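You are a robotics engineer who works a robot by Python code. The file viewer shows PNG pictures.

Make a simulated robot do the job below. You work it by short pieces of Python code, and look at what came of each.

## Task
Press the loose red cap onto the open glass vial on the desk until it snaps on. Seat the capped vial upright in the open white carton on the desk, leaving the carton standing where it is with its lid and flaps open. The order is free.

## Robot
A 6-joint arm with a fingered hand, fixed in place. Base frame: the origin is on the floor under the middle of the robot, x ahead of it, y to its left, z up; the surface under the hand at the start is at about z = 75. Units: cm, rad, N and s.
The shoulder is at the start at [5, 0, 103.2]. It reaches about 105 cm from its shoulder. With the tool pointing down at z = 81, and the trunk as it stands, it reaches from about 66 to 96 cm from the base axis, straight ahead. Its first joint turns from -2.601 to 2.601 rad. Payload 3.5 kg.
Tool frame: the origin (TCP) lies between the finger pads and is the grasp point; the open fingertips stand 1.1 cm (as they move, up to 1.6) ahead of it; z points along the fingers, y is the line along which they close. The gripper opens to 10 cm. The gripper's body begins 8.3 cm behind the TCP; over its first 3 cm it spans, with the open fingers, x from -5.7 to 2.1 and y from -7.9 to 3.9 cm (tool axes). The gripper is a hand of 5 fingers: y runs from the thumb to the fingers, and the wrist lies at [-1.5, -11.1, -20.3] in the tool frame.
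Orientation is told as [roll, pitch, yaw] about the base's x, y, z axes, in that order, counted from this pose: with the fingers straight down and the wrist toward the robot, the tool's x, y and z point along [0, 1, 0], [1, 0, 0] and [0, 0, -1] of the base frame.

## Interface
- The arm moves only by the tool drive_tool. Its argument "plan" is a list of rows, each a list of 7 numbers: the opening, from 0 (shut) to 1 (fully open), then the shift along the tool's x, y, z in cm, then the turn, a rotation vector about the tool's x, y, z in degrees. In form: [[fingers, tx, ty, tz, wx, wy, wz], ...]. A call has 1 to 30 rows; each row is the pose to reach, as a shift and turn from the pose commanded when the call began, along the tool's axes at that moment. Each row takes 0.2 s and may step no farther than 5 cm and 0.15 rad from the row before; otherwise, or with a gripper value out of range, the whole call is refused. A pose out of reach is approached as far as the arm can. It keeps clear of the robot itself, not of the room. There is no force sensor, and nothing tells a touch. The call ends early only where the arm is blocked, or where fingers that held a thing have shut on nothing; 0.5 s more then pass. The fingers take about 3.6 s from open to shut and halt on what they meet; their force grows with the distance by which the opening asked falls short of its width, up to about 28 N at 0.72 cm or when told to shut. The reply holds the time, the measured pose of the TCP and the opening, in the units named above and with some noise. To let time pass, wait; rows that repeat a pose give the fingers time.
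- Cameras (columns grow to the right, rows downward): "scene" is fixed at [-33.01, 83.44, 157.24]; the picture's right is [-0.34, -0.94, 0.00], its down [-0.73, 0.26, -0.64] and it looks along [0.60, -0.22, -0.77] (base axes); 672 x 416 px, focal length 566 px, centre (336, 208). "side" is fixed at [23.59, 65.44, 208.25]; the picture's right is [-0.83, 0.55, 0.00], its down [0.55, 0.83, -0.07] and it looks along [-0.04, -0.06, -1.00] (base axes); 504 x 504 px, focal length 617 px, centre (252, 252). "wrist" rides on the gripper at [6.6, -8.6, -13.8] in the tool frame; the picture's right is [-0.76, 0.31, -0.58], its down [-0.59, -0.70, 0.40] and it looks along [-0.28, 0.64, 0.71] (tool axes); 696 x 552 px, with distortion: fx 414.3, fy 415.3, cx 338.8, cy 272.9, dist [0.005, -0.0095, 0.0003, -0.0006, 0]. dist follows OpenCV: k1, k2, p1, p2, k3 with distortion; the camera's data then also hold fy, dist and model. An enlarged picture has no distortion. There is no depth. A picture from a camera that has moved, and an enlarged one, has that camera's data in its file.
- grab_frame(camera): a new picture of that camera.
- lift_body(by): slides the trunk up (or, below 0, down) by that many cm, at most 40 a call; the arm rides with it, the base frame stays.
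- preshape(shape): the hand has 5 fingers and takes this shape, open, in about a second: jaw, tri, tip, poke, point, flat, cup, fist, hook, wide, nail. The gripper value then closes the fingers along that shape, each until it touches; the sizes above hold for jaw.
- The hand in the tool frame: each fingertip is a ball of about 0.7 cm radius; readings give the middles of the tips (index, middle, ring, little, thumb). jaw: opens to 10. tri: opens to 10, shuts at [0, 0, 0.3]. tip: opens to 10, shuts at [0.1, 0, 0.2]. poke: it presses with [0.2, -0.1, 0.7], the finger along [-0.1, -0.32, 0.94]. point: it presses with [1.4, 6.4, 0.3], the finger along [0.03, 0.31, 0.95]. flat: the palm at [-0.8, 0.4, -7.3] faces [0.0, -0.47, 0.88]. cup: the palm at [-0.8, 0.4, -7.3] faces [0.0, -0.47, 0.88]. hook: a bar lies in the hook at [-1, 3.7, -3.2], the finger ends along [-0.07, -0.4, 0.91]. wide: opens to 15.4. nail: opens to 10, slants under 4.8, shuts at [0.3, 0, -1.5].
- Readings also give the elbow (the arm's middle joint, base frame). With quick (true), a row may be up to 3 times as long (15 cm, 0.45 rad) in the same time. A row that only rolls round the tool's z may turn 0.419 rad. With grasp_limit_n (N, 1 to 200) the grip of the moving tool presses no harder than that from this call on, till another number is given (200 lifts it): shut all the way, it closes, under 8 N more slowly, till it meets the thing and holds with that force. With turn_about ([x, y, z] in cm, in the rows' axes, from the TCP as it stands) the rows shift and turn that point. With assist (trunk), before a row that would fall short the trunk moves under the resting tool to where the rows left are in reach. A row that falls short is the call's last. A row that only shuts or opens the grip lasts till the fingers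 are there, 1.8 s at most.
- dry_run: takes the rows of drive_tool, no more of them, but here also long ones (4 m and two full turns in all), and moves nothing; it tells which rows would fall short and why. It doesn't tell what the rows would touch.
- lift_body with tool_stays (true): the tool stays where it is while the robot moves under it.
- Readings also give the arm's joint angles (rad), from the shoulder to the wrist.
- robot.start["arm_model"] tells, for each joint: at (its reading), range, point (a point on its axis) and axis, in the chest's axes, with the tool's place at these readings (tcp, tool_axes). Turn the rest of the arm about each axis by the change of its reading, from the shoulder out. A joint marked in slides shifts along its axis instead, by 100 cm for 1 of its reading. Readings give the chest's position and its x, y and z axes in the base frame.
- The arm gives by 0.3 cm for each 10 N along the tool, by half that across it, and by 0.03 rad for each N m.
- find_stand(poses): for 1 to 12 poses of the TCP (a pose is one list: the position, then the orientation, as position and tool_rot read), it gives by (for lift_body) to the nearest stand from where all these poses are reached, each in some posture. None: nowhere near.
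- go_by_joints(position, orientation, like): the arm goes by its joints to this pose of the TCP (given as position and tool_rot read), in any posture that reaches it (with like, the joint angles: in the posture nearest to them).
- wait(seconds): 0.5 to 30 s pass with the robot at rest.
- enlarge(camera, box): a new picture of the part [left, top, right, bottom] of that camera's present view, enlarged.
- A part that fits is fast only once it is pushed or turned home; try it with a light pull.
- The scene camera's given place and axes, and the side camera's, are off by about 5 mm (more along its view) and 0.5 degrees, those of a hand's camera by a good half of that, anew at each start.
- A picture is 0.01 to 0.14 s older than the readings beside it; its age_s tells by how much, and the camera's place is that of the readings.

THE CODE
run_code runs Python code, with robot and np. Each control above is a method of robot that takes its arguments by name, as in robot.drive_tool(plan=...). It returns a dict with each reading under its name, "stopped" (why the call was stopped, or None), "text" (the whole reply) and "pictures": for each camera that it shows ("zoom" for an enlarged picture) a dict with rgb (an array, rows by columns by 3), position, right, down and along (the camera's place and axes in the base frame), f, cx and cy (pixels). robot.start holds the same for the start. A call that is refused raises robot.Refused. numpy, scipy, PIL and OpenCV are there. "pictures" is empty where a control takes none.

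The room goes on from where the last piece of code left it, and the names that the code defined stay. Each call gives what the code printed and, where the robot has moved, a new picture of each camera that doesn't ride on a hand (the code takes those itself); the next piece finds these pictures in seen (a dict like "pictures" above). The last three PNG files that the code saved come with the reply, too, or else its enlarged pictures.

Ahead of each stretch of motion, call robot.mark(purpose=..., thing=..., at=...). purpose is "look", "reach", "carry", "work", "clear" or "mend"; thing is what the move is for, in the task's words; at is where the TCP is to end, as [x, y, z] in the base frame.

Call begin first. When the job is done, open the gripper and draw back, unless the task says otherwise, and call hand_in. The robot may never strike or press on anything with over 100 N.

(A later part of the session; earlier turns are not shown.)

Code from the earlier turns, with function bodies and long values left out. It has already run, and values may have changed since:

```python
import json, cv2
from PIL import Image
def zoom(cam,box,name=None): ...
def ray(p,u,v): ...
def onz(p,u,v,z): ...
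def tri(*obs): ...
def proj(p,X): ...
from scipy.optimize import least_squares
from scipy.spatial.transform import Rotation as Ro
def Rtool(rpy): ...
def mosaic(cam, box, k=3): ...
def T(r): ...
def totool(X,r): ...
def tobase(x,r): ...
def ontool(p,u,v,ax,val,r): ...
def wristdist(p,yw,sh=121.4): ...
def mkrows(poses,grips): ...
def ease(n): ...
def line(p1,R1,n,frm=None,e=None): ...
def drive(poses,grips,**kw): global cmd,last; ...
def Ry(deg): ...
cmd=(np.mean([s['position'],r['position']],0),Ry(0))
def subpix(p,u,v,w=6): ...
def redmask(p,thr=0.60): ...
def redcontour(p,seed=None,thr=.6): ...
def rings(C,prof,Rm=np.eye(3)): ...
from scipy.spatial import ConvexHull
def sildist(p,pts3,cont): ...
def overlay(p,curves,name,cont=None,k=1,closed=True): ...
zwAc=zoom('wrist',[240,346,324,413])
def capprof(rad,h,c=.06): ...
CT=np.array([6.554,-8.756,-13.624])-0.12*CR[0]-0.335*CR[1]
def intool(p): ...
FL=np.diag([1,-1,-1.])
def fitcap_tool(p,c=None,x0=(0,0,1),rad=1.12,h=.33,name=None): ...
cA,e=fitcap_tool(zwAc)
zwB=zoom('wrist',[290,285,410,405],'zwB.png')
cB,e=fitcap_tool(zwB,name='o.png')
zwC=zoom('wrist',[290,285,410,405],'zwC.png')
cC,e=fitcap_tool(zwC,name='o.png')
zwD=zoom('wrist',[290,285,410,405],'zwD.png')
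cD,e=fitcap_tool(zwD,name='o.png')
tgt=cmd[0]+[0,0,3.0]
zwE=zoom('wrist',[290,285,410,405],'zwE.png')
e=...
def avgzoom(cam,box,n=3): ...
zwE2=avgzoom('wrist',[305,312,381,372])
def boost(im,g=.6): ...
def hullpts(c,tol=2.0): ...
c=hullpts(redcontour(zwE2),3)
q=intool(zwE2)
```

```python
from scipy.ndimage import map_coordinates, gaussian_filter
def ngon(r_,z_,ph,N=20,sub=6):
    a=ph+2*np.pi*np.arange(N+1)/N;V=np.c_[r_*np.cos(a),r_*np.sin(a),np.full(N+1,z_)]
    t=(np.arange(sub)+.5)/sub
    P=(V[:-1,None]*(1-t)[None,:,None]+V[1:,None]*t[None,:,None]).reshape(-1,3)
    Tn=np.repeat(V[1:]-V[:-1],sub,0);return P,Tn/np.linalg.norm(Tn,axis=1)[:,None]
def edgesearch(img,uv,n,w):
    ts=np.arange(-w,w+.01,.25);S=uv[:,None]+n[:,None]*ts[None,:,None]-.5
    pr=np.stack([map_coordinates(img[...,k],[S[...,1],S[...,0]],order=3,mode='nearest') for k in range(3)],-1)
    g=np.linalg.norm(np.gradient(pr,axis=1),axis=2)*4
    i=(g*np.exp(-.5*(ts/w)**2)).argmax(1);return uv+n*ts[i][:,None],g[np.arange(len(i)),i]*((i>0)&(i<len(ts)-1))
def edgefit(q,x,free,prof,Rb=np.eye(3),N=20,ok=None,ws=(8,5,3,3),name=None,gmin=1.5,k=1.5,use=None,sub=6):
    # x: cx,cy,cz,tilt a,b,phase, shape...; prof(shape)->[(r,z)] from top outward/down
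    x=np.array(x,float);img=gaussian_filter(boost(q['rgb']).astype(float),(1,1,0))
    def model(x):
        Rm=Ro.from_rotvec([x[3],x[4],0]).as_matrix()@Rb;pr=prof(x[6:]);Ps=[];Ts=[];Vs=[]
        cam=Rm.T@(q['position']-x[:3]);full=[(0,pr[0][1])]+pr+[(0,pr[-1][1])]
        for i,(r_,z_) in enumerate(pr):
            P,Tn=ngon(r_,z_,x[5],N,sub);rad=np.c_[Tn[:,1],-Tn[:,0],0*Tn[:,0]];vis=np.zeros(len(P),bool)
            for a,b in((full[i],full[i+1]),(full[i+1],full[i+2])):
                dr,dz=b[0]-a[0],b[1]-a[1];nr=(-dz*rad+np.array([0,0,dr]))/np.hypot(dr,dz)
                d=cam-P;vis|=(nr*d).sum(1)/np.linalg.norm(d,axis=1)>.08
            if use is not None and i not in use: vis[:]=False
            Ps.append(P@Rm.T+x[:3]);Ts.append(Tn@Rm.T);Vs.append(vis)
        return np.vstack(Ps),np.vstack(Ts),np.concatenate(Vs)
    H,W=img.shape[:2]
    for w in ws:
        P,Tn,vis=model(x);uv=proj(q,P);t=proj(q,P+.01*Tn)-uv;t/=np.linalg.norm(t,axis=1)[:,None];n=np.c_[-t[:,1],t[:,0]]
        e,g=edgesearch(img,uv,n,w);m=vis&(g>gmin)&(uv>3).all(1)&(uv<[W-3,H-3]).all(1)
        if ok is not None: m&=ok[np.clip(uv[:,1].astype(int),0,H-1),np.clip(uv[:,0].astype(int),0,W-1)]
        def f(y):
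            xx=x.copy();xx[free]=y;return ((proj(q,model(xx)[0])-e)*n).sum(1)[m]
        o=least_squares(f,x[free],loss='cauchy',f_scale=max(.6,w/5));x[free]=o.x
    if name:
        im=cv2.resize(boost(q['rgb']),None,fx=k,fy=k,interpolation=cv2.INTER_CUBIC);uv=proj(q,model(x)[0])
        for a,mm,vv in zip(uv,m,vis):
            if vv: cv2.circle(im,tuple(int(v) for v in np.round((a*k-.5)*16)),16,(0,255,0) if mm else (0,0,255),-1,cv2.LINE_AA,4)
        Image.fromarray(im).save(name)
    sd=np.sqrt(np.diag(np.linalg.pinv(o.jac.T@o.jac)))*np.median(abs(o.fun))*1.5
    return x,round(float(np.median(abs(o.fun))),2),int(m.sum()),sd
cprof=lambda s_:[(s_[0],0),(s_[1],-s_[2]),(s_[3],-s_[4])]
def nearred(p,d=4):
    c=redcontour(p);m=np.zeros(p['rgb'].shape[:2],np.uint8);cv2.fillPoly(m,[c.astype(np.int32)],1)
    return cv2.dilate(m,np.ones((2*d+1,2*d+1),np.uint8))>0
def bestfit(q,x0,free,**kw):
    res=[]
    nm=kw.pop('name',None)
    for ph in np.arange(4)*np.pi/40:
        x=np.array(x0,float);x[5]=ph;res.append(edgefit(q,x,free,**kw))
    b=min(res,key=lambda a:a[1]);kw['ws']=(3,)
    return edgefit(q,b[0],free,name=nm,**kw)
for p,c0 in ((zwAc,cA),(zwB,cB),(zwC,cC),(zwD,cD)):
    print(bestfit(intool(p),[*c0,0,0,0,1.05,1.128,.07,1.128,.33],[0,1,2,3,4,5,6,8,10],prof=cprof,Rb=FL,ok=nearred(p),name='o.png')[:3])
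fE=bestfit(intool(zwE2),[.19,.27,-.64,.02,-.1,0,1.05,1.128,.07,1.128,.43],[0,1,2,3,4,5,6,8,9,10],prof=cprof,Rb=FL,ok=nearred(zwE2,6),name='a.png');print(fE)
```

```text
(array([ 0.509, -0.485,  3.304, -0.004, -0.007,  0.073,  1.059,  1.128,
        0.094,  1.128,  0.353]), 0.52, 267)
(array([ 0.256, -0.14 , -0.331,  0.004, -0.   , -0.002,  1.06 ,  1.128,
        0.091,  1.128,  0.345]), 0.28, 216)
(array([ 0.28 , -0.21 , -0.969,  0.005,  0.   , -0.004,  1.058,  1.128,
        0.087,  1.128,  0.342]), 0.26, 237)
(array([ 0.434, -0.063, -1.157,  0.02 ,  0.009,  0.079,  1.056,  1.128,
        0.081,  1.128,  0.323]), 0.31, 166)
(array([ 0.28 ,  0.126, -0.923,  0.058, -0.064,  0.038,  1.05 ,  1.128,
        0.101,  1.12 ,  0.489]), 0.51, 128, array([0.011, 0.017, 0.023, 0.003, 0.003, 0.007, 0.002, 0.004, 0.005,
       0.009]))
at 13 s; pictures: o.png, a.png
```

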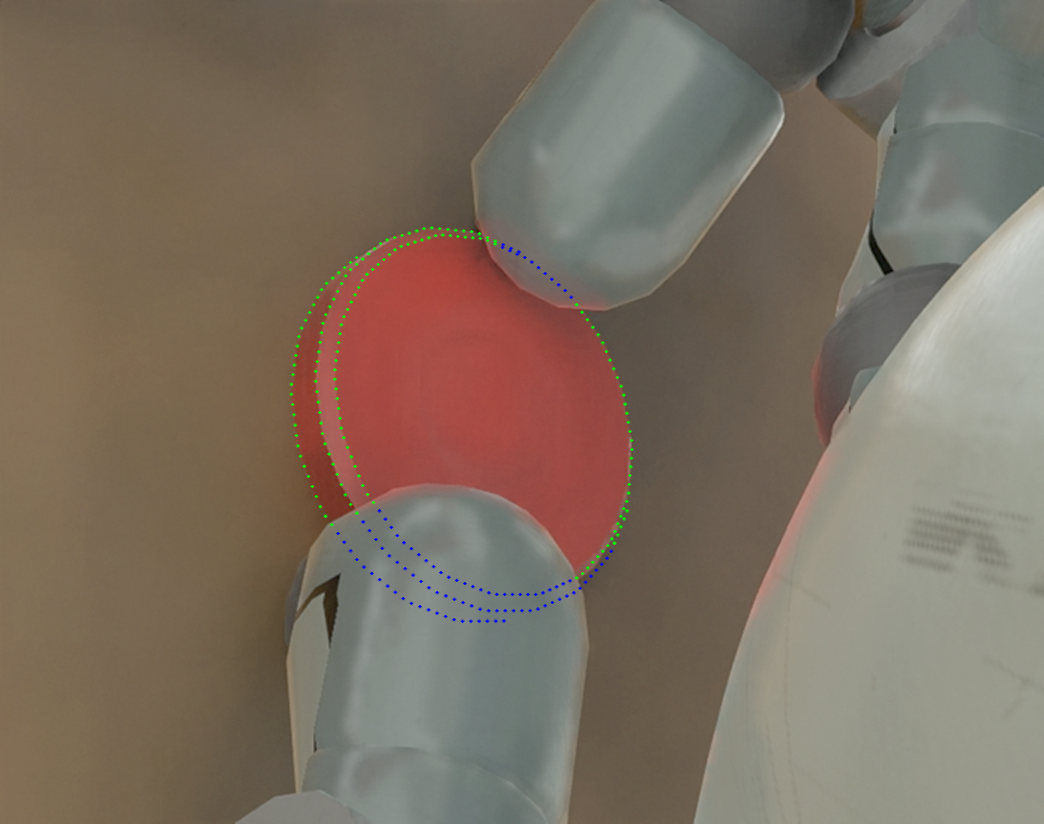

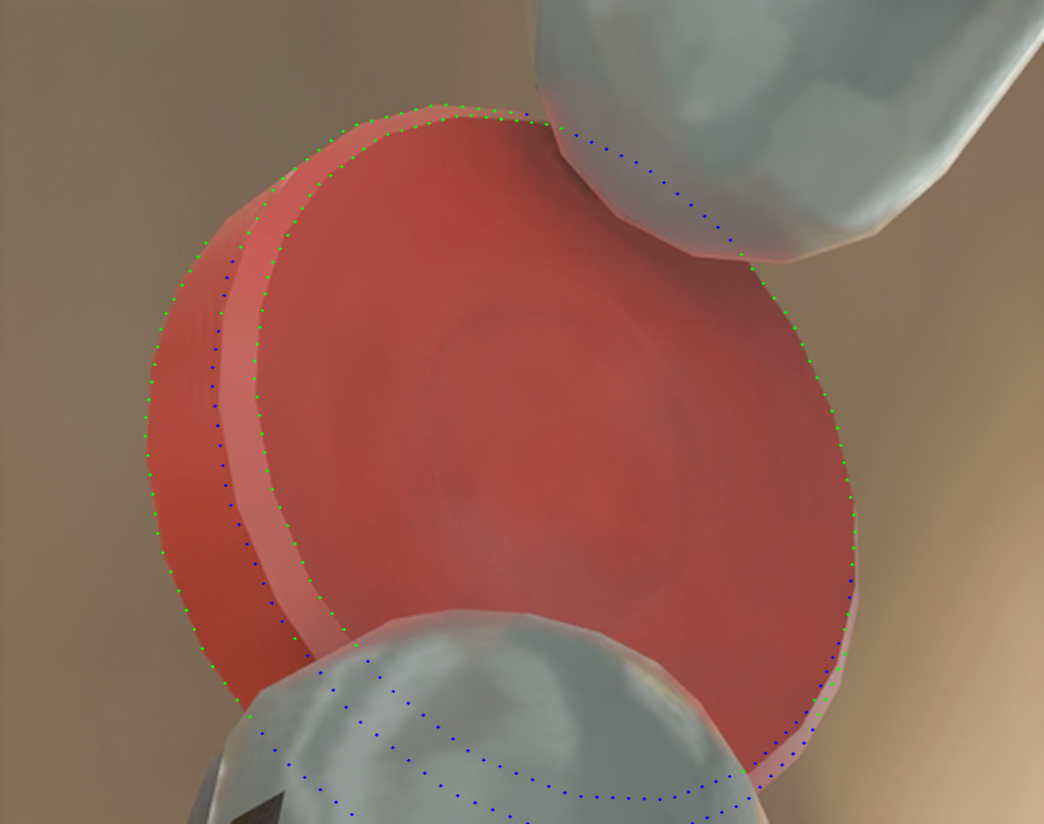

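```python
V0={0:(452,116),1:(385,135),2:(329,175),3:(286,235),4:(262,310),5:(257,397),6:(271,489),7:(304,575)}
V0b={-5:(797,333),-6:(834,412),-7:(854,503),-8:(853,590),-9:(833,668),-10:(797,729)}
V1={0:(437,105),1:(360,125),2:(296,168),3:(250,232),4:(222,314),5:(219,406),6:(235,502),7:(271,598),-9:(838,688),-10:(799,757)}
V2={2:(227,217),3:(180,282),4:(152,364),5:(147,455),6:(163,554),7:(200,650)}
q=intool(zwE2);out=[]
for N in (18,20,22,24):
  for off in (-1,0,1):
    def f(x):
        Rm=Ro.from_rotvec([x[3],x[4],0]).as_matrix()@FL;res=[]
        for V,(r_,z_) in zip(({**V0,**V0b},V1,V2),[(x[6],0),(1.135,-x[7]),(1.135,-x[8])]):
            for k,uv in V.items():
                a=x[5]+2*np.pi*(k+(off if k<0 else 0))/N
                res+=list(proj(q,x[:3]+Rm@[r_*np.cos(a),r_*np.sin(a),z_])-np.array(uv)/1.5)
        return res
    o=least_squares(f,[.2,.2,-.7,0,0,-.7,1.06,.09,.45]);out.append((o.cost,N,off,o.x))
out.sort(key=lambda a:a[0]);[print(a) for a in out[:3]]
_,NC,_,x=out[0]
fE=edgefit(q,[*x[:7],1.135,x[7],1.135,x[8]],[0,1,2,3,4,5,6,8,10],cprof,FL,NC,ok=nearred(zwE2,8),ws=(4,3,3),name='a.png');print(fE)
def bestfit(q,x0,free,**kw):
    res=[];nm=kw.pop('name',None)
    for ph in np.arange(4)*2*np.pi/kw['N']/4:
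        x=np.array(x0,float);x[5]=ph;res.append(edgefit(q,x,free,**kw))
    b=min(res,key=lambda a:a[1]);kw['ws']=(3,)
    return edgefit(q,b[0],free,name=nm,**kw)
capfits=[]
for p,c0 in ((zwAc,cA),(zwB,cB),(zwC,cC),(zwD,cD)):
    capfits.append(bestfit(intool(p),[*c0,0,0,0,*fE[0][6:10],.34],[0,1,2,3,4,5,10],prof=cprof,Rb=FL,N=NC,ok=nearred(p),ws=(4,3,3)));print(capfits[-1][:3])
```

```text
(np.float64(55.5631292858009), 24, 0, array([ 0.204,  0.215, -0.779,  0.063, -0.066, -0.885,  1.062,  0.083,
        0.484]))
(np.float64(941.2027250877876), 22, 1, array([ 0.208,  0.241, -0.745,  0.135, -0.121, -1.018,  1.059,  0.082,
        0.46 ]))
(np.float64(2026.1029614255592), 24, -1, array([ 0.133,  0.446, -0.598, -0.001, -0.156, -0.812,  1.025,  0.053,
        0.523]))
(array([ 0.225,  0.185, -0.828,  0.064, -0.058, -0.877,  1.062,  1.135,
        0.081,  1.135,  0.483]), 0.02, 199, array([0., 0., 0., 0., 0., 0., 0., 0., 0.]))
(array([ 0.463, -0.426,  3.442,  0.003, -0.001,  0.206,  1.062,  1.135,
        0.081,  1.135,  0.34 ]), 0.02, 343)
(array([ 0.203, -0.07 , -0.218,  0.001, -0.003, -0.052,  1.062,  1.135,
        0.081,  1.135,  0.34 ]), 0.05, 273)
(array([ 0.225, -0.139, -0.859,  0.004, -0.002,  0.206,  1.062,  1.135,
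        0.081,  1.135,  0.34 ]), 0.02, 289)
(array([ 0.285,  0.162, -0.84 ,  0.003, -0.004,  0.163,  1.062,  1.135,
        0.081,  1.135,  0.339]), 0.03, 204)
at 13 s; pictures: a.png
```

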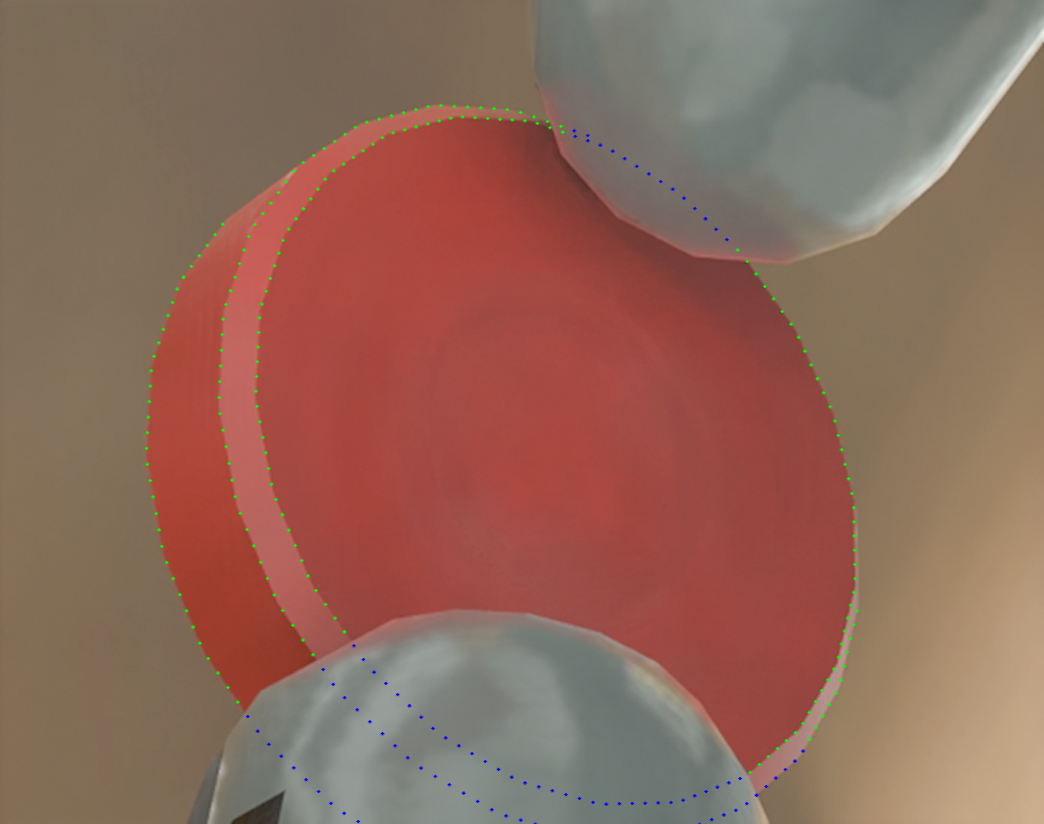

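```python
def edgesearch(img,uv,n,w):
    ts=np.arange(-w-1,w+1.01,.25);S=uv[:,None]+n[:,None]*ts[None,:,None]-.5
    pr=np.stack([map_coordinates(img[...,k],[S[...,1],S[...,0]],order=3,mode='nearest') for k in range(3)],-1)
    g=np.linalg.norm(np.gradient(pr,axis=1),axis=2)*4
    pk=np.zeros_like(g,bool);pk[:,1:-1]=(g[:,1:-1]>=g[:,:-2])&(g[:,1:-1]>g[:,2:])
    i=(g*pk*np.exp(-.5*(ts/w)**2)).argmax(1);a=np.arange(len(i));okk=pk[a,i];i=np.clip(i,1,len(ts)-2)
    dl=.5*(g[a,i-1]-g[a,i+1])/(g[a,i-1]-2*g[a,i]+g[a,i+1]-1e-9)
    return uv+n*(ts[i]+.25*np.clip(dl,-1,1))[:,None],g[a,i]*okk
def trap(n,fr=.25):
    t=(np.arange(n)+.5)/n;v=np.minimum(1,np.minimum(t,1-t)/fr);return np.cumsum(v)/v.sum()
xc=fE[0];Rt=Ro.from_rotvec([xc[3],xc[4],0]).as_matrix()
RV=Ry(75)@Rt.T
tgt=np.array([38.6,77.3,84.9])-RV@xc[:3]
e=trap(24,.2);ps=line(tgt,RV,24,e=e)
z0=cmd[0][2];tt=np.arange(1,25)/24
zz=z0+(tgt[2]-z0)*(1-(1-tt)**4)+2.0*np.sin(np.pi*tt)**2
ps=[(np.array([p[0],p[1],z]),R) for (p,R),z in zip(ps,zz)]
print(np.array([p for p,_ in ps])[::2])
q=robot.dry_run(plan=mkrows(ps,[0]*24));print(q['text'])
if 'every row' in q['text']:
    robot.mark(purpose='carry',thing='red cap',at=[float(v) for v in tgt])
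    rF=drive(ps,0.0)
    zwF=avgzoom('wrist',[225,290,405,440]);Image.fromarray(zwF['rgb']).save('zwF.png')
    zsF=avgzoom('scene',[195,140,275,215]);Image.fromarray(zsF['rgb']).save('zsF.png')
```

```text
[[ 6.258 53.18  78.205]
 [ 7.674 54.225 80.257]
 [10.508 56.314 82.053]
 [13.908 58.821 83.554]
 [17.308 61.328 84.693]
 [20.708 63.835 85.416]
 [24.109 66.342 85.708]
 [27.509 68.849 85.619]
 [30.909 71.356 85.258]
 [34.309 73.863 84.778]
 [37.143 75.952 84.341]
 [38.559 76.997 84.084]]
every row is in reach
fingertips at the last pose, as now bent (base frame): [[38.9, 78.4, 85.7], [39.4, 75.1, 88.3], [40.7, 74.3, 88.9], [41.7, 74.2, 89.7], [38.3, 75.5, 85.6]]
time: 18.2
position: [38.91, 77.02, 84.09]
tool_rot: [0.06, -0.062, 1.309]
opening: 1.36
shape: nail
fingertips: [[0.39, 1.42, -1.49], [-0.79, -1.46, -4.54], [-2.3, -1.95, -5.29], [-3.23, -1.72, -6.07], [0.27, -1.63, -1.45]]
joint angles: [-1.093, 1.398, 0.0, 0.255, 0.288, -0.728, -0.347]
elbow: [33.8, 55.5, 105.21]
joints allow a turn about the tool's z of: [1.571, -0.873]
trunk travel left (down, up): [-65.7, 5.3]
chest position: [0.12, 0.39, 116.32]
chest axes: [[1.0, 0.0, -0.0002], [0.0, 1.0, -0.0023], [0.0002, 0.0023, 1.0]]
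stopped None | cmd [38.736 77.128 84.05 ] [ 0.058 -0.064  1.307]
at 18 s; pictures: scene, side, zwF.png, zsF.png
```

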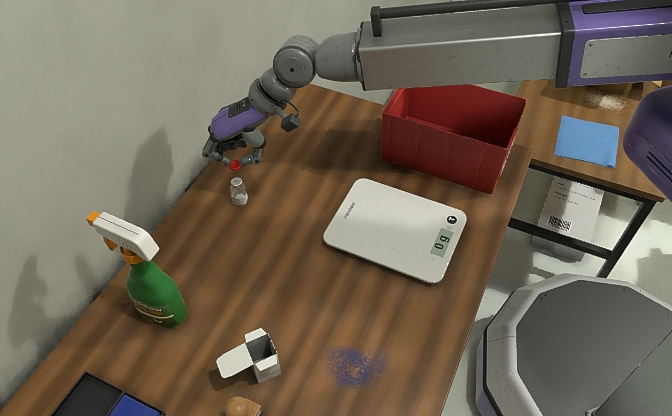

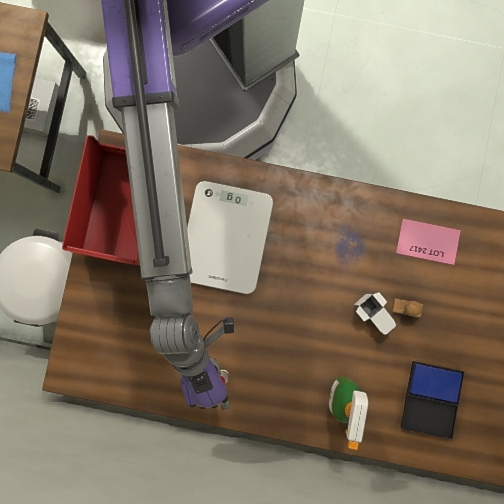

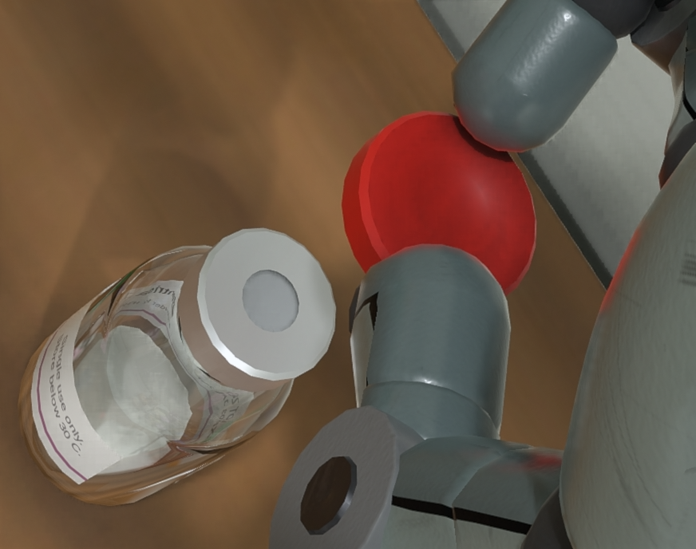

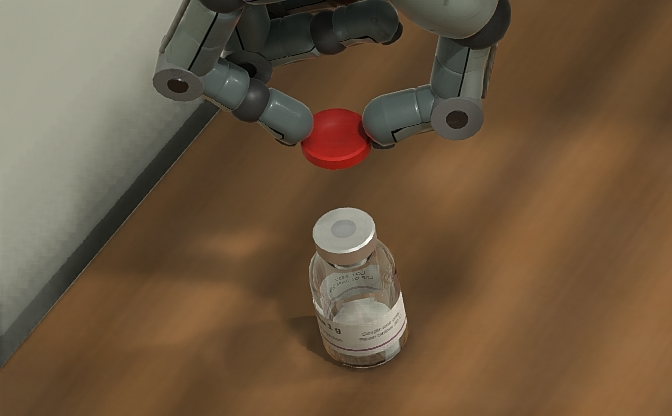

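```python
CAPBOX=[305,312,381,372]
zc=avgzoom('wrist',CAPBOX)
fF=edgefit(intool(zc),fE[0],[0,1,2,3,4,5,6,8,10],cprof,FL,24,ok=nearred(zc,8),ws=(12,8,5,3,3,2),name='a.png');print('cap',fF)
zv=avgzoom('wrist',[258,342,326,396]);zvF=zv
zs=avgzoom('scene',[213,152,261,194],5);zsF2=zs
Image.fromarray(cv2.resize(zv['rgb'],None,fx=1.5,fy=1.5,interpolation=cv2.INTER_CUBIC)).save('b.png')
Image.fromarray(cv2.resize(zs['rgb'],None,fx=2,fy=2,interpolation=cv2.INTER_CUBIC)).save('c.png')
print(zv['f'],zs['f'])
```

```text
cap (array([ 0.148,  0.272, -0.617,  0.033, -0.042, -0.906,  1.064,  1.135,
        0.067,  1.135,  0.62 ]), 0.35, 161, array([0.006, 0.009, 0.015, 0.002, 0.002, 0.004, 0.002, 0.004, 0.003]))
4227.8 5610.6
at 18 s; pictures: a.png, b.png, c.png
```

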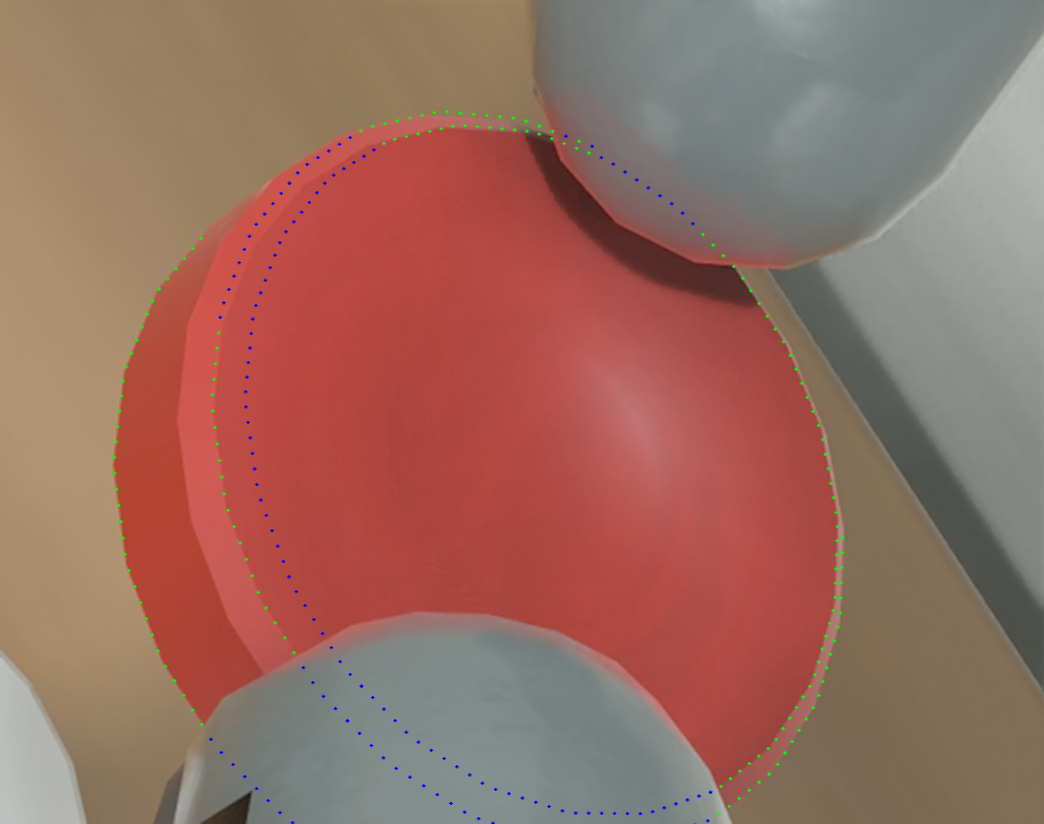

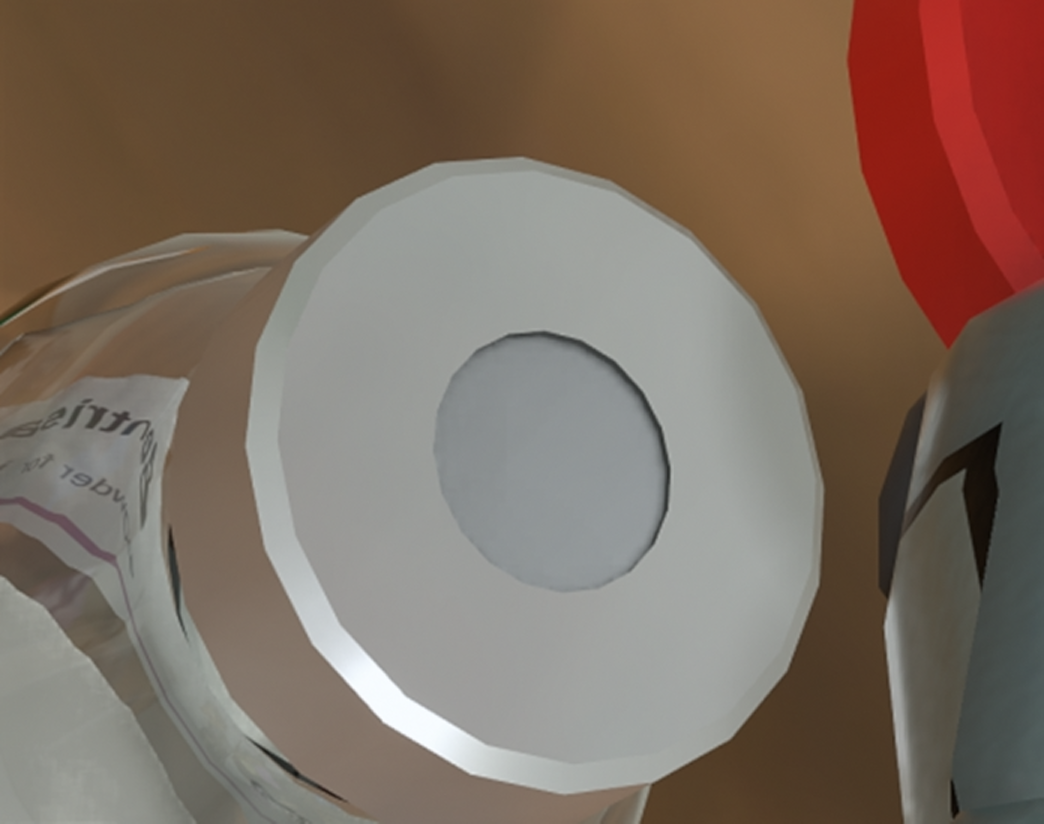

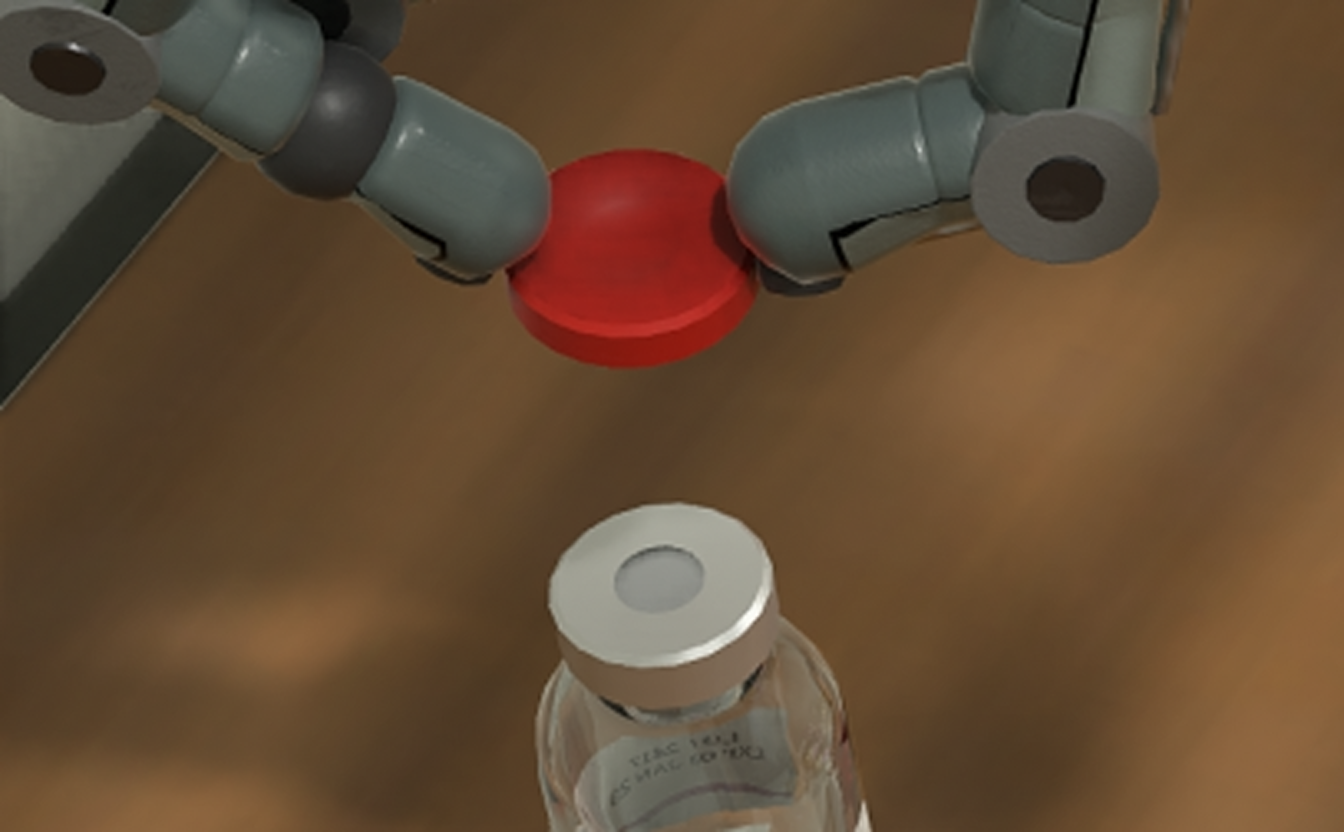

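```python
fE=edgefit(intool(zwE2),fE[0],[0,1,2,3,4,5,6,8,10],cprof,FL,24,ok=nearred(zwE2,8),ws=(3,2,2));print(fE[:3]);SH=fE[0][6:]
def fitcap(p,x0,name=None,tilts=(-.1,0,.1)):
    q=intool(p);c=hullpts(redcontour(p),3)[::2];ok=nearred(p,8);res=[]
    for tb in tilts:
        f=lambda x:sildist(q,np.vstack(rings(x[:3],[(a*.995,b) for a,b in cprof(SH)],Ro.from_rotvec([x[3],x[4],0]).as_matrix()@FL)),c)+.5
        o=least_squares(f,[*x0[:4],x0[4]+tb],loss='soft_l1');res.append((o.cost,o.x))
    x=min(res,key=lambda a:a[0])[1]
    return bestfit(q,[*x,0,*SH],[0,1,2,3,4,5],prof=cprof,Rb=FL,N=24,ok=ok,ws=(6,4,3,2),gmin=.8,name=name,sub=4)
fF=fitcap(zc,fE[0],'a.png');print('cap',fF)
# vial crimp: outer ring vertices by eye, then edges
OV=[(523,156),(435,162),(356,198),(293,262),(256,347),(247,446),(268,549),(316,644),(386,722),(472,774),(565,794),(655,781),(731,738),(788,669),(819,584),(824,489),(802,393),(757,304),(691,231),(611,181)]
q=intool(zvF)
def f(x):
    Rm=Ro.from_rotvec([x[3],x[4],0]).as_matrix()@FL;a=x[5]+2*np.pi*np.arange(20)/20
    return (proj(q,x[:3]+np.c_[1.05*np.cos(a),1.05*np.sin(a),np.full(20,-.07)]@Rm.T)-np.array(OV)/1.5).ravel()
o=least_squares(f,[0,0,3.5,0,0,-1]);print(o.x,np.std(o.fun))
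vprof=lambda s_:[(s_[0],0),(s_[1],-s_[2])]
fV=edgefit(q,[*o.x,.98,1.05,.07],[0,1,2,3,4,5,6,8],vprof,FL,20,ws=(5,3,2),gmin=.8,name='b.png');print('vial',fV)
RF=T(rF)[1];print('vial axis in base',RF@Ro.from_rotvec([*fV[0][3:5],0]).as_matrix()@FL[:,2])
# scene
v0=onz(zsF2,330,289,80.48)
sV=bestfit(zsF2,[*v0,0,0,0,*fV[0][6:]],[0,1,5,6,7],prof=vprof,N=20,ws=(4,3,2),name='c.png',k=2);print('scene vial',sV)
c0=onz(zsF2,316,119,84.8)
sC=bestfit(zsF2,[*c0,0,0,0,*SH],[0,1,3,4,5],prof=cprof,N=24,ws=(4,3,2),ok=nearred(zsF2,3),gmin=.8);print('scene cap',sC)
# solve the vial's depth along the wrist ray from the scene picture
oc,dc=ray(zsF2,*proj(zsF2,sC[0][:3]));uvV=proj(zsF2,sV[0][:3])
def g(y):
    V=CT+(fV[0][:3]-CT)*y[0];C=sV[0][:3]-RF@(V-fF[0][:3]);return proj(zsF2,C)-proj(zsF2,sC[0][:3])
o=least_squares(g,[1.]);kV=o.x[0];V=CT+(fV[0][:3]-CT)*kV
print('scale',kV,o.fun,'radius',1.05*kV,'vial in tool',V,'cap->vial base',RF@(V-fF[0][:3]))
```

```text
(array([ 0.226,  0.184, -0.83 ,  0.064, -0.058, -0.876,  1.062,  1.135,
        0.082,  1.135,  0.483]), 0.05, 198)
cap (array([ 0.261,  0.128, -0.756, -0.003, -0.095,  0.147,  1.062,  1.135,
        0.082,  1.135,  0.483]), 0.11, 150, array([0.001, 0.001, 0.001, 0.   , 0.   , 0.001]))
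[-0.107  0.422  4.064  0.065 -0.06  -1.096] 0.5769764309494329
vial (array([-0.1  ,  0.414,  4.048,  0.061, -0.062, -1.097,  0.975,  1.05 ,
        0.074]), 0.05, 237, array([0.   , 0.   , 0.001, 0.   , 0.   , 0.   , 0.   , 0.   ]))
vial axis in base [-0.002 -0.001  1.   ]
scene vial (array([38.59 , 76.853, 80.48 ,  0.   ,  0.   , -0.093,  0.957,  1.031,
        0.074]), 0.19, 205, array([0.001, 0.001, 0.006, 0.001, 0.001]))
scene cap (array([38.684, 76.503, 84.8  ,  0.045, -0.047,  0.141,  1.062,  1.135,
        0.082,  1.135,  0.483]), 0.15, 250, array([0.001, 0.001, 0.001, 0.001, 0.005]))
scale 0.9779028535002818 [1.817 1.599] radius 1.026797996175296 vial in tool [0.054 0.215 3.656] cap->vial base [ 0.037  0.363 -4.403]
at 18 s; pictures: a.png, b.png, c.png
```

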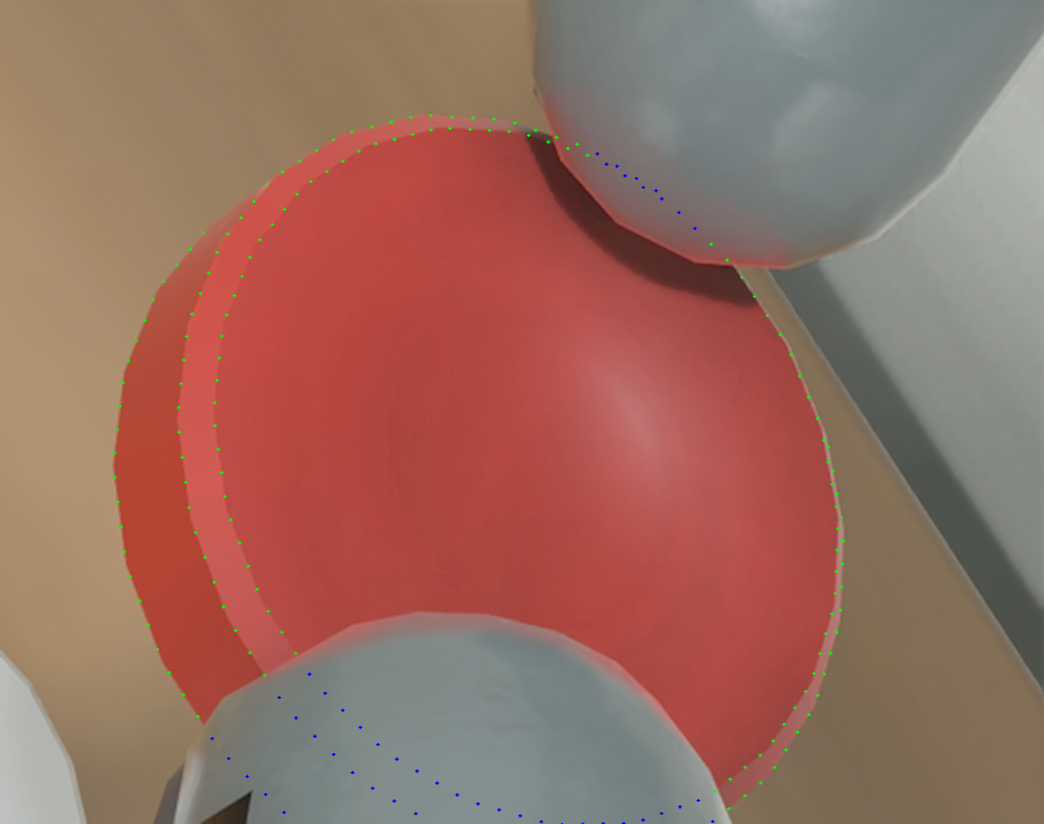

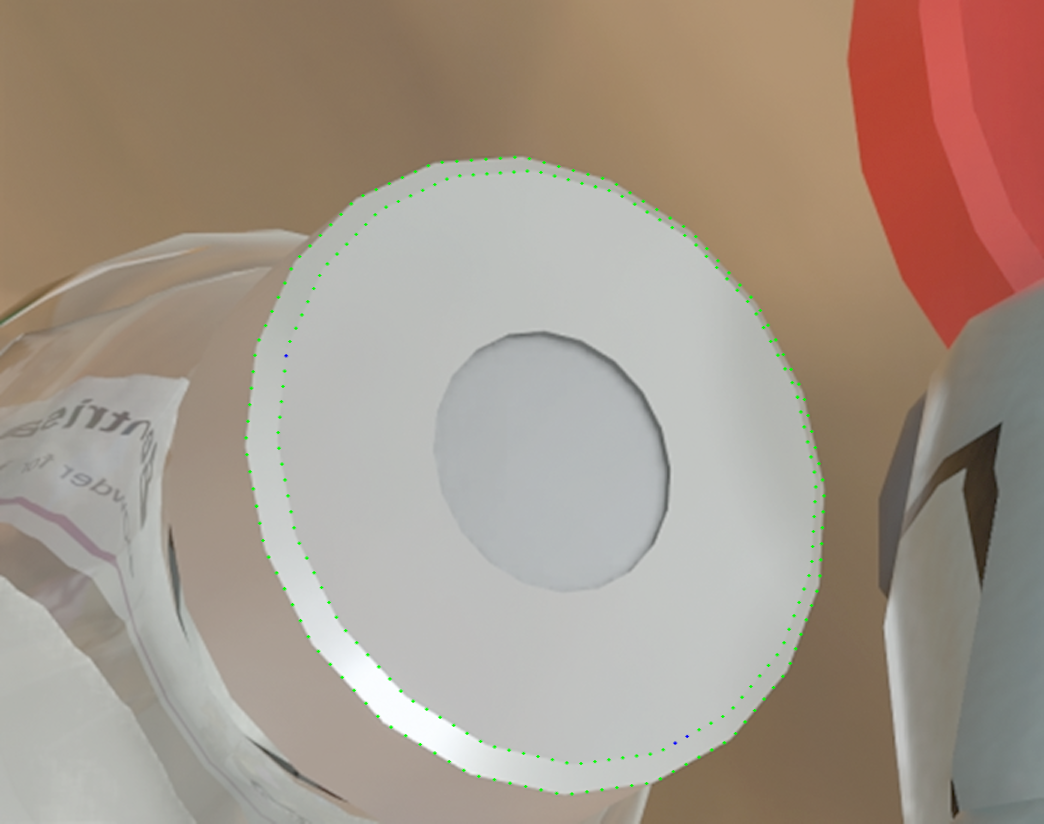

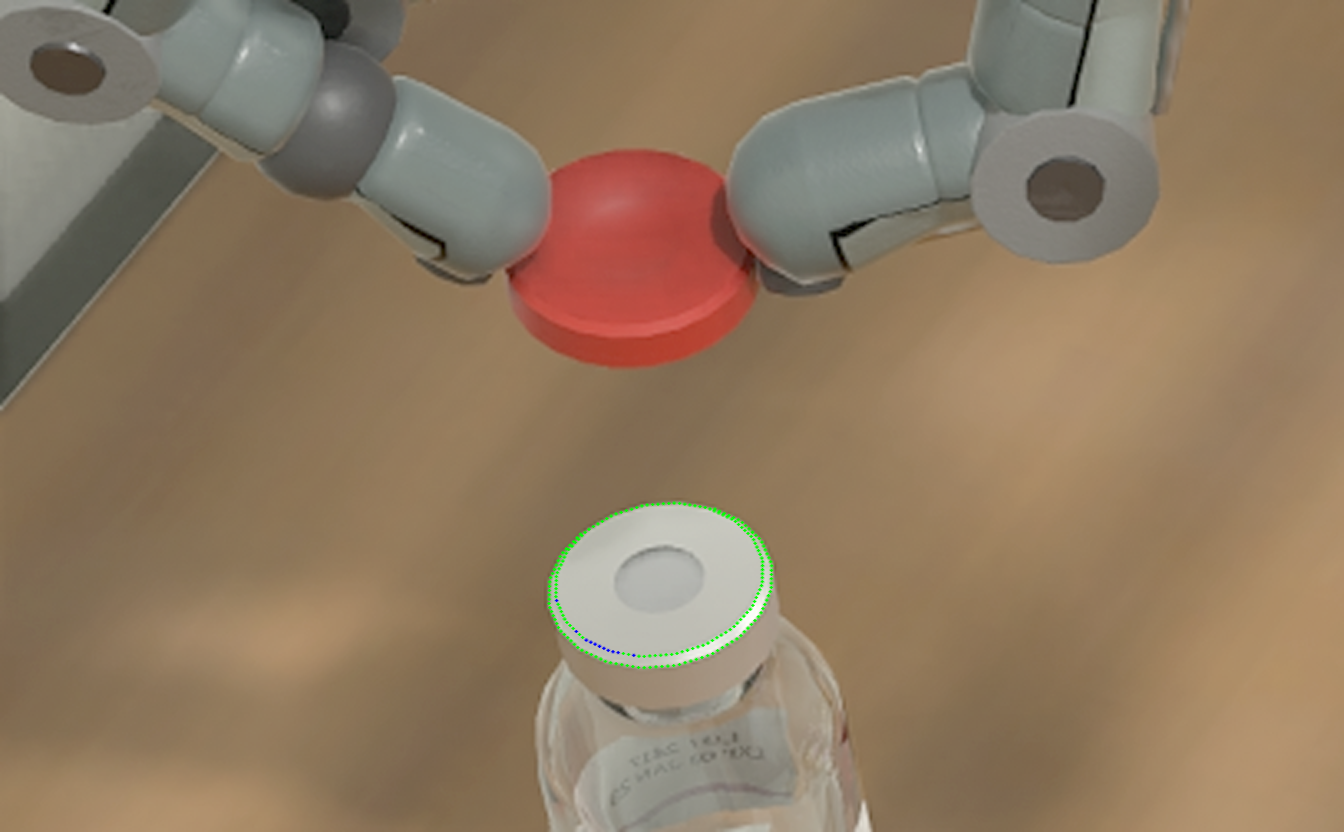

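```python
kV=1.028/1.05;VS=fV[0][6:]*kV
def rotxy(a): return Ro.from_rotvec([a[0],a[1],0]).as_matrix()
def align_target(xc,xv,h):
    # tool pose (base) that puts the cap level, h above the vial's top
    D=rotxy(xv[3:5])@rotxy(xc[3:5]).T;up=rotxy(xv[3:5])@FL[:,2]
    t=xv[:3]+h*up-D@xc[:3]
    return cmd[0]+cmd[1]@t,cmd[1]@D
xv=fV[0].copy();xv[:3]=CT+(xv[:3]-CT)*kV;xv[6:]=VS
Vcmd=cmd[0]+cmd[1]@xv[:3];print('vial top in commanded frame',Vcmd)
tgt,Rg=align_target(fF[0],xv,1.3)
robot.mark(purpose='carry',thing='red cap',at=[float(v) for v in tgt])
rG=drive(line(tgt,Rg,5),0.0)
def vial_pred():
    x=xv.copy();x[:3]=cmd[1].T@(Vcmd-cmd[0]);up=cmd[1].T@[0,0,1.];x[3]=np.arcsin(up[1]);x[4]=-np.arcsin(up[0]);return x
def measure(xc0,tag=''):
    zc=avgzoom('wrist',[288,308,384,384],2)
    fc=fitcap(zc,xc0,'a.png')
    fv=edgefit(intool(zc),vial_pred(),[0,1,2],vprof,FL,20,ws=(6,4,3,2),gmin=.8,ok=~nearred(zc,5),name='b.png')
    zs=avgzoom('scene',[213,157,261,207],4);Image.fromarray(cv2.resize(zs['rgb'],None,fx=2,fy=2,interpolation=cv2.INTER_CUBIC)).save('c.png')
    d=cmd[1]@(fc[0][:3]-fv[0][:3])
    sc=bestfit(zs,[*(sV[0][:3]+d),0,0,0,*SH],[0,1,3,4,5],prof=cprof,N=24,ws=(4,3,2),ok=nearred(zs,3),gmin=.8)
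    print('cap',fc[0][:6],fc[1:3],'axis',cmd[1]@rotxy(fc[0][3:5])@FL[:,2]);print('vial',fv[0][:6],fv[1:],'pred',vial_pred()[:3])
    print('cap-vial wrist',d,' scene',sc[0][:3]-sV[0][:3],sc[0][3:5],sc[1:3])
    return fc,fv,sc,zc,zs
mG=measure(fF[0])
```

```text
vial top in commanded frame [38.606 77.639 80.405]
time: 19.6
position: [38.86, 77.39, 81.02]
tool_rot: [0.091, 0.002, 1.308]
opening: 1.36
shape: nail
fingertips: [[0.39, 1.42, -1.49], [-0.79, -1.46, -4.54], [-2.3, -1.95, -5.29], [-3.23, -1.72, -6.07], [0.27, -1.63, -1.45]]
joint angles: [-1.091, 1.37, 0.0, 0.274, 0.295, -0.766, -0.337]
elbow: [34.73, 56.87, 103.14]
joints allow a turn about the tool's z of: [1.396, -0.698]
trunk travel left (down, up): [-65.7, 5.3]
chest position: [0.12, 0.39, 116.32]
chest axes: [[1.0, 0.0, -0.0002], [0.0, 1.0, -0.0023], [0.0002, 0.0023, 1.0]]
stopped None | cmd [38.752 77.463 80.928] [ 0.091 -0.     1.309]
cap [ 0.258  0.137 -0.745 -0.002 -0.099  0.146] (0.13, 152) axis [-0.009 -0.     1.   ]
vial [ 0.205  0.055  0.345  0.    -0.091 -1.097] (0.38, 96, array([0.006, 0.008, 0.015])) pred [0.137 0.132 0.538]
cap-vial wrist [0.066 0.067 1.091]  scene [0.077 0.039 1.091] [-0.073  0.089] (1.06, 242)
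at 20 s; pictures: scene, side, a.png, b.png, c.png
```

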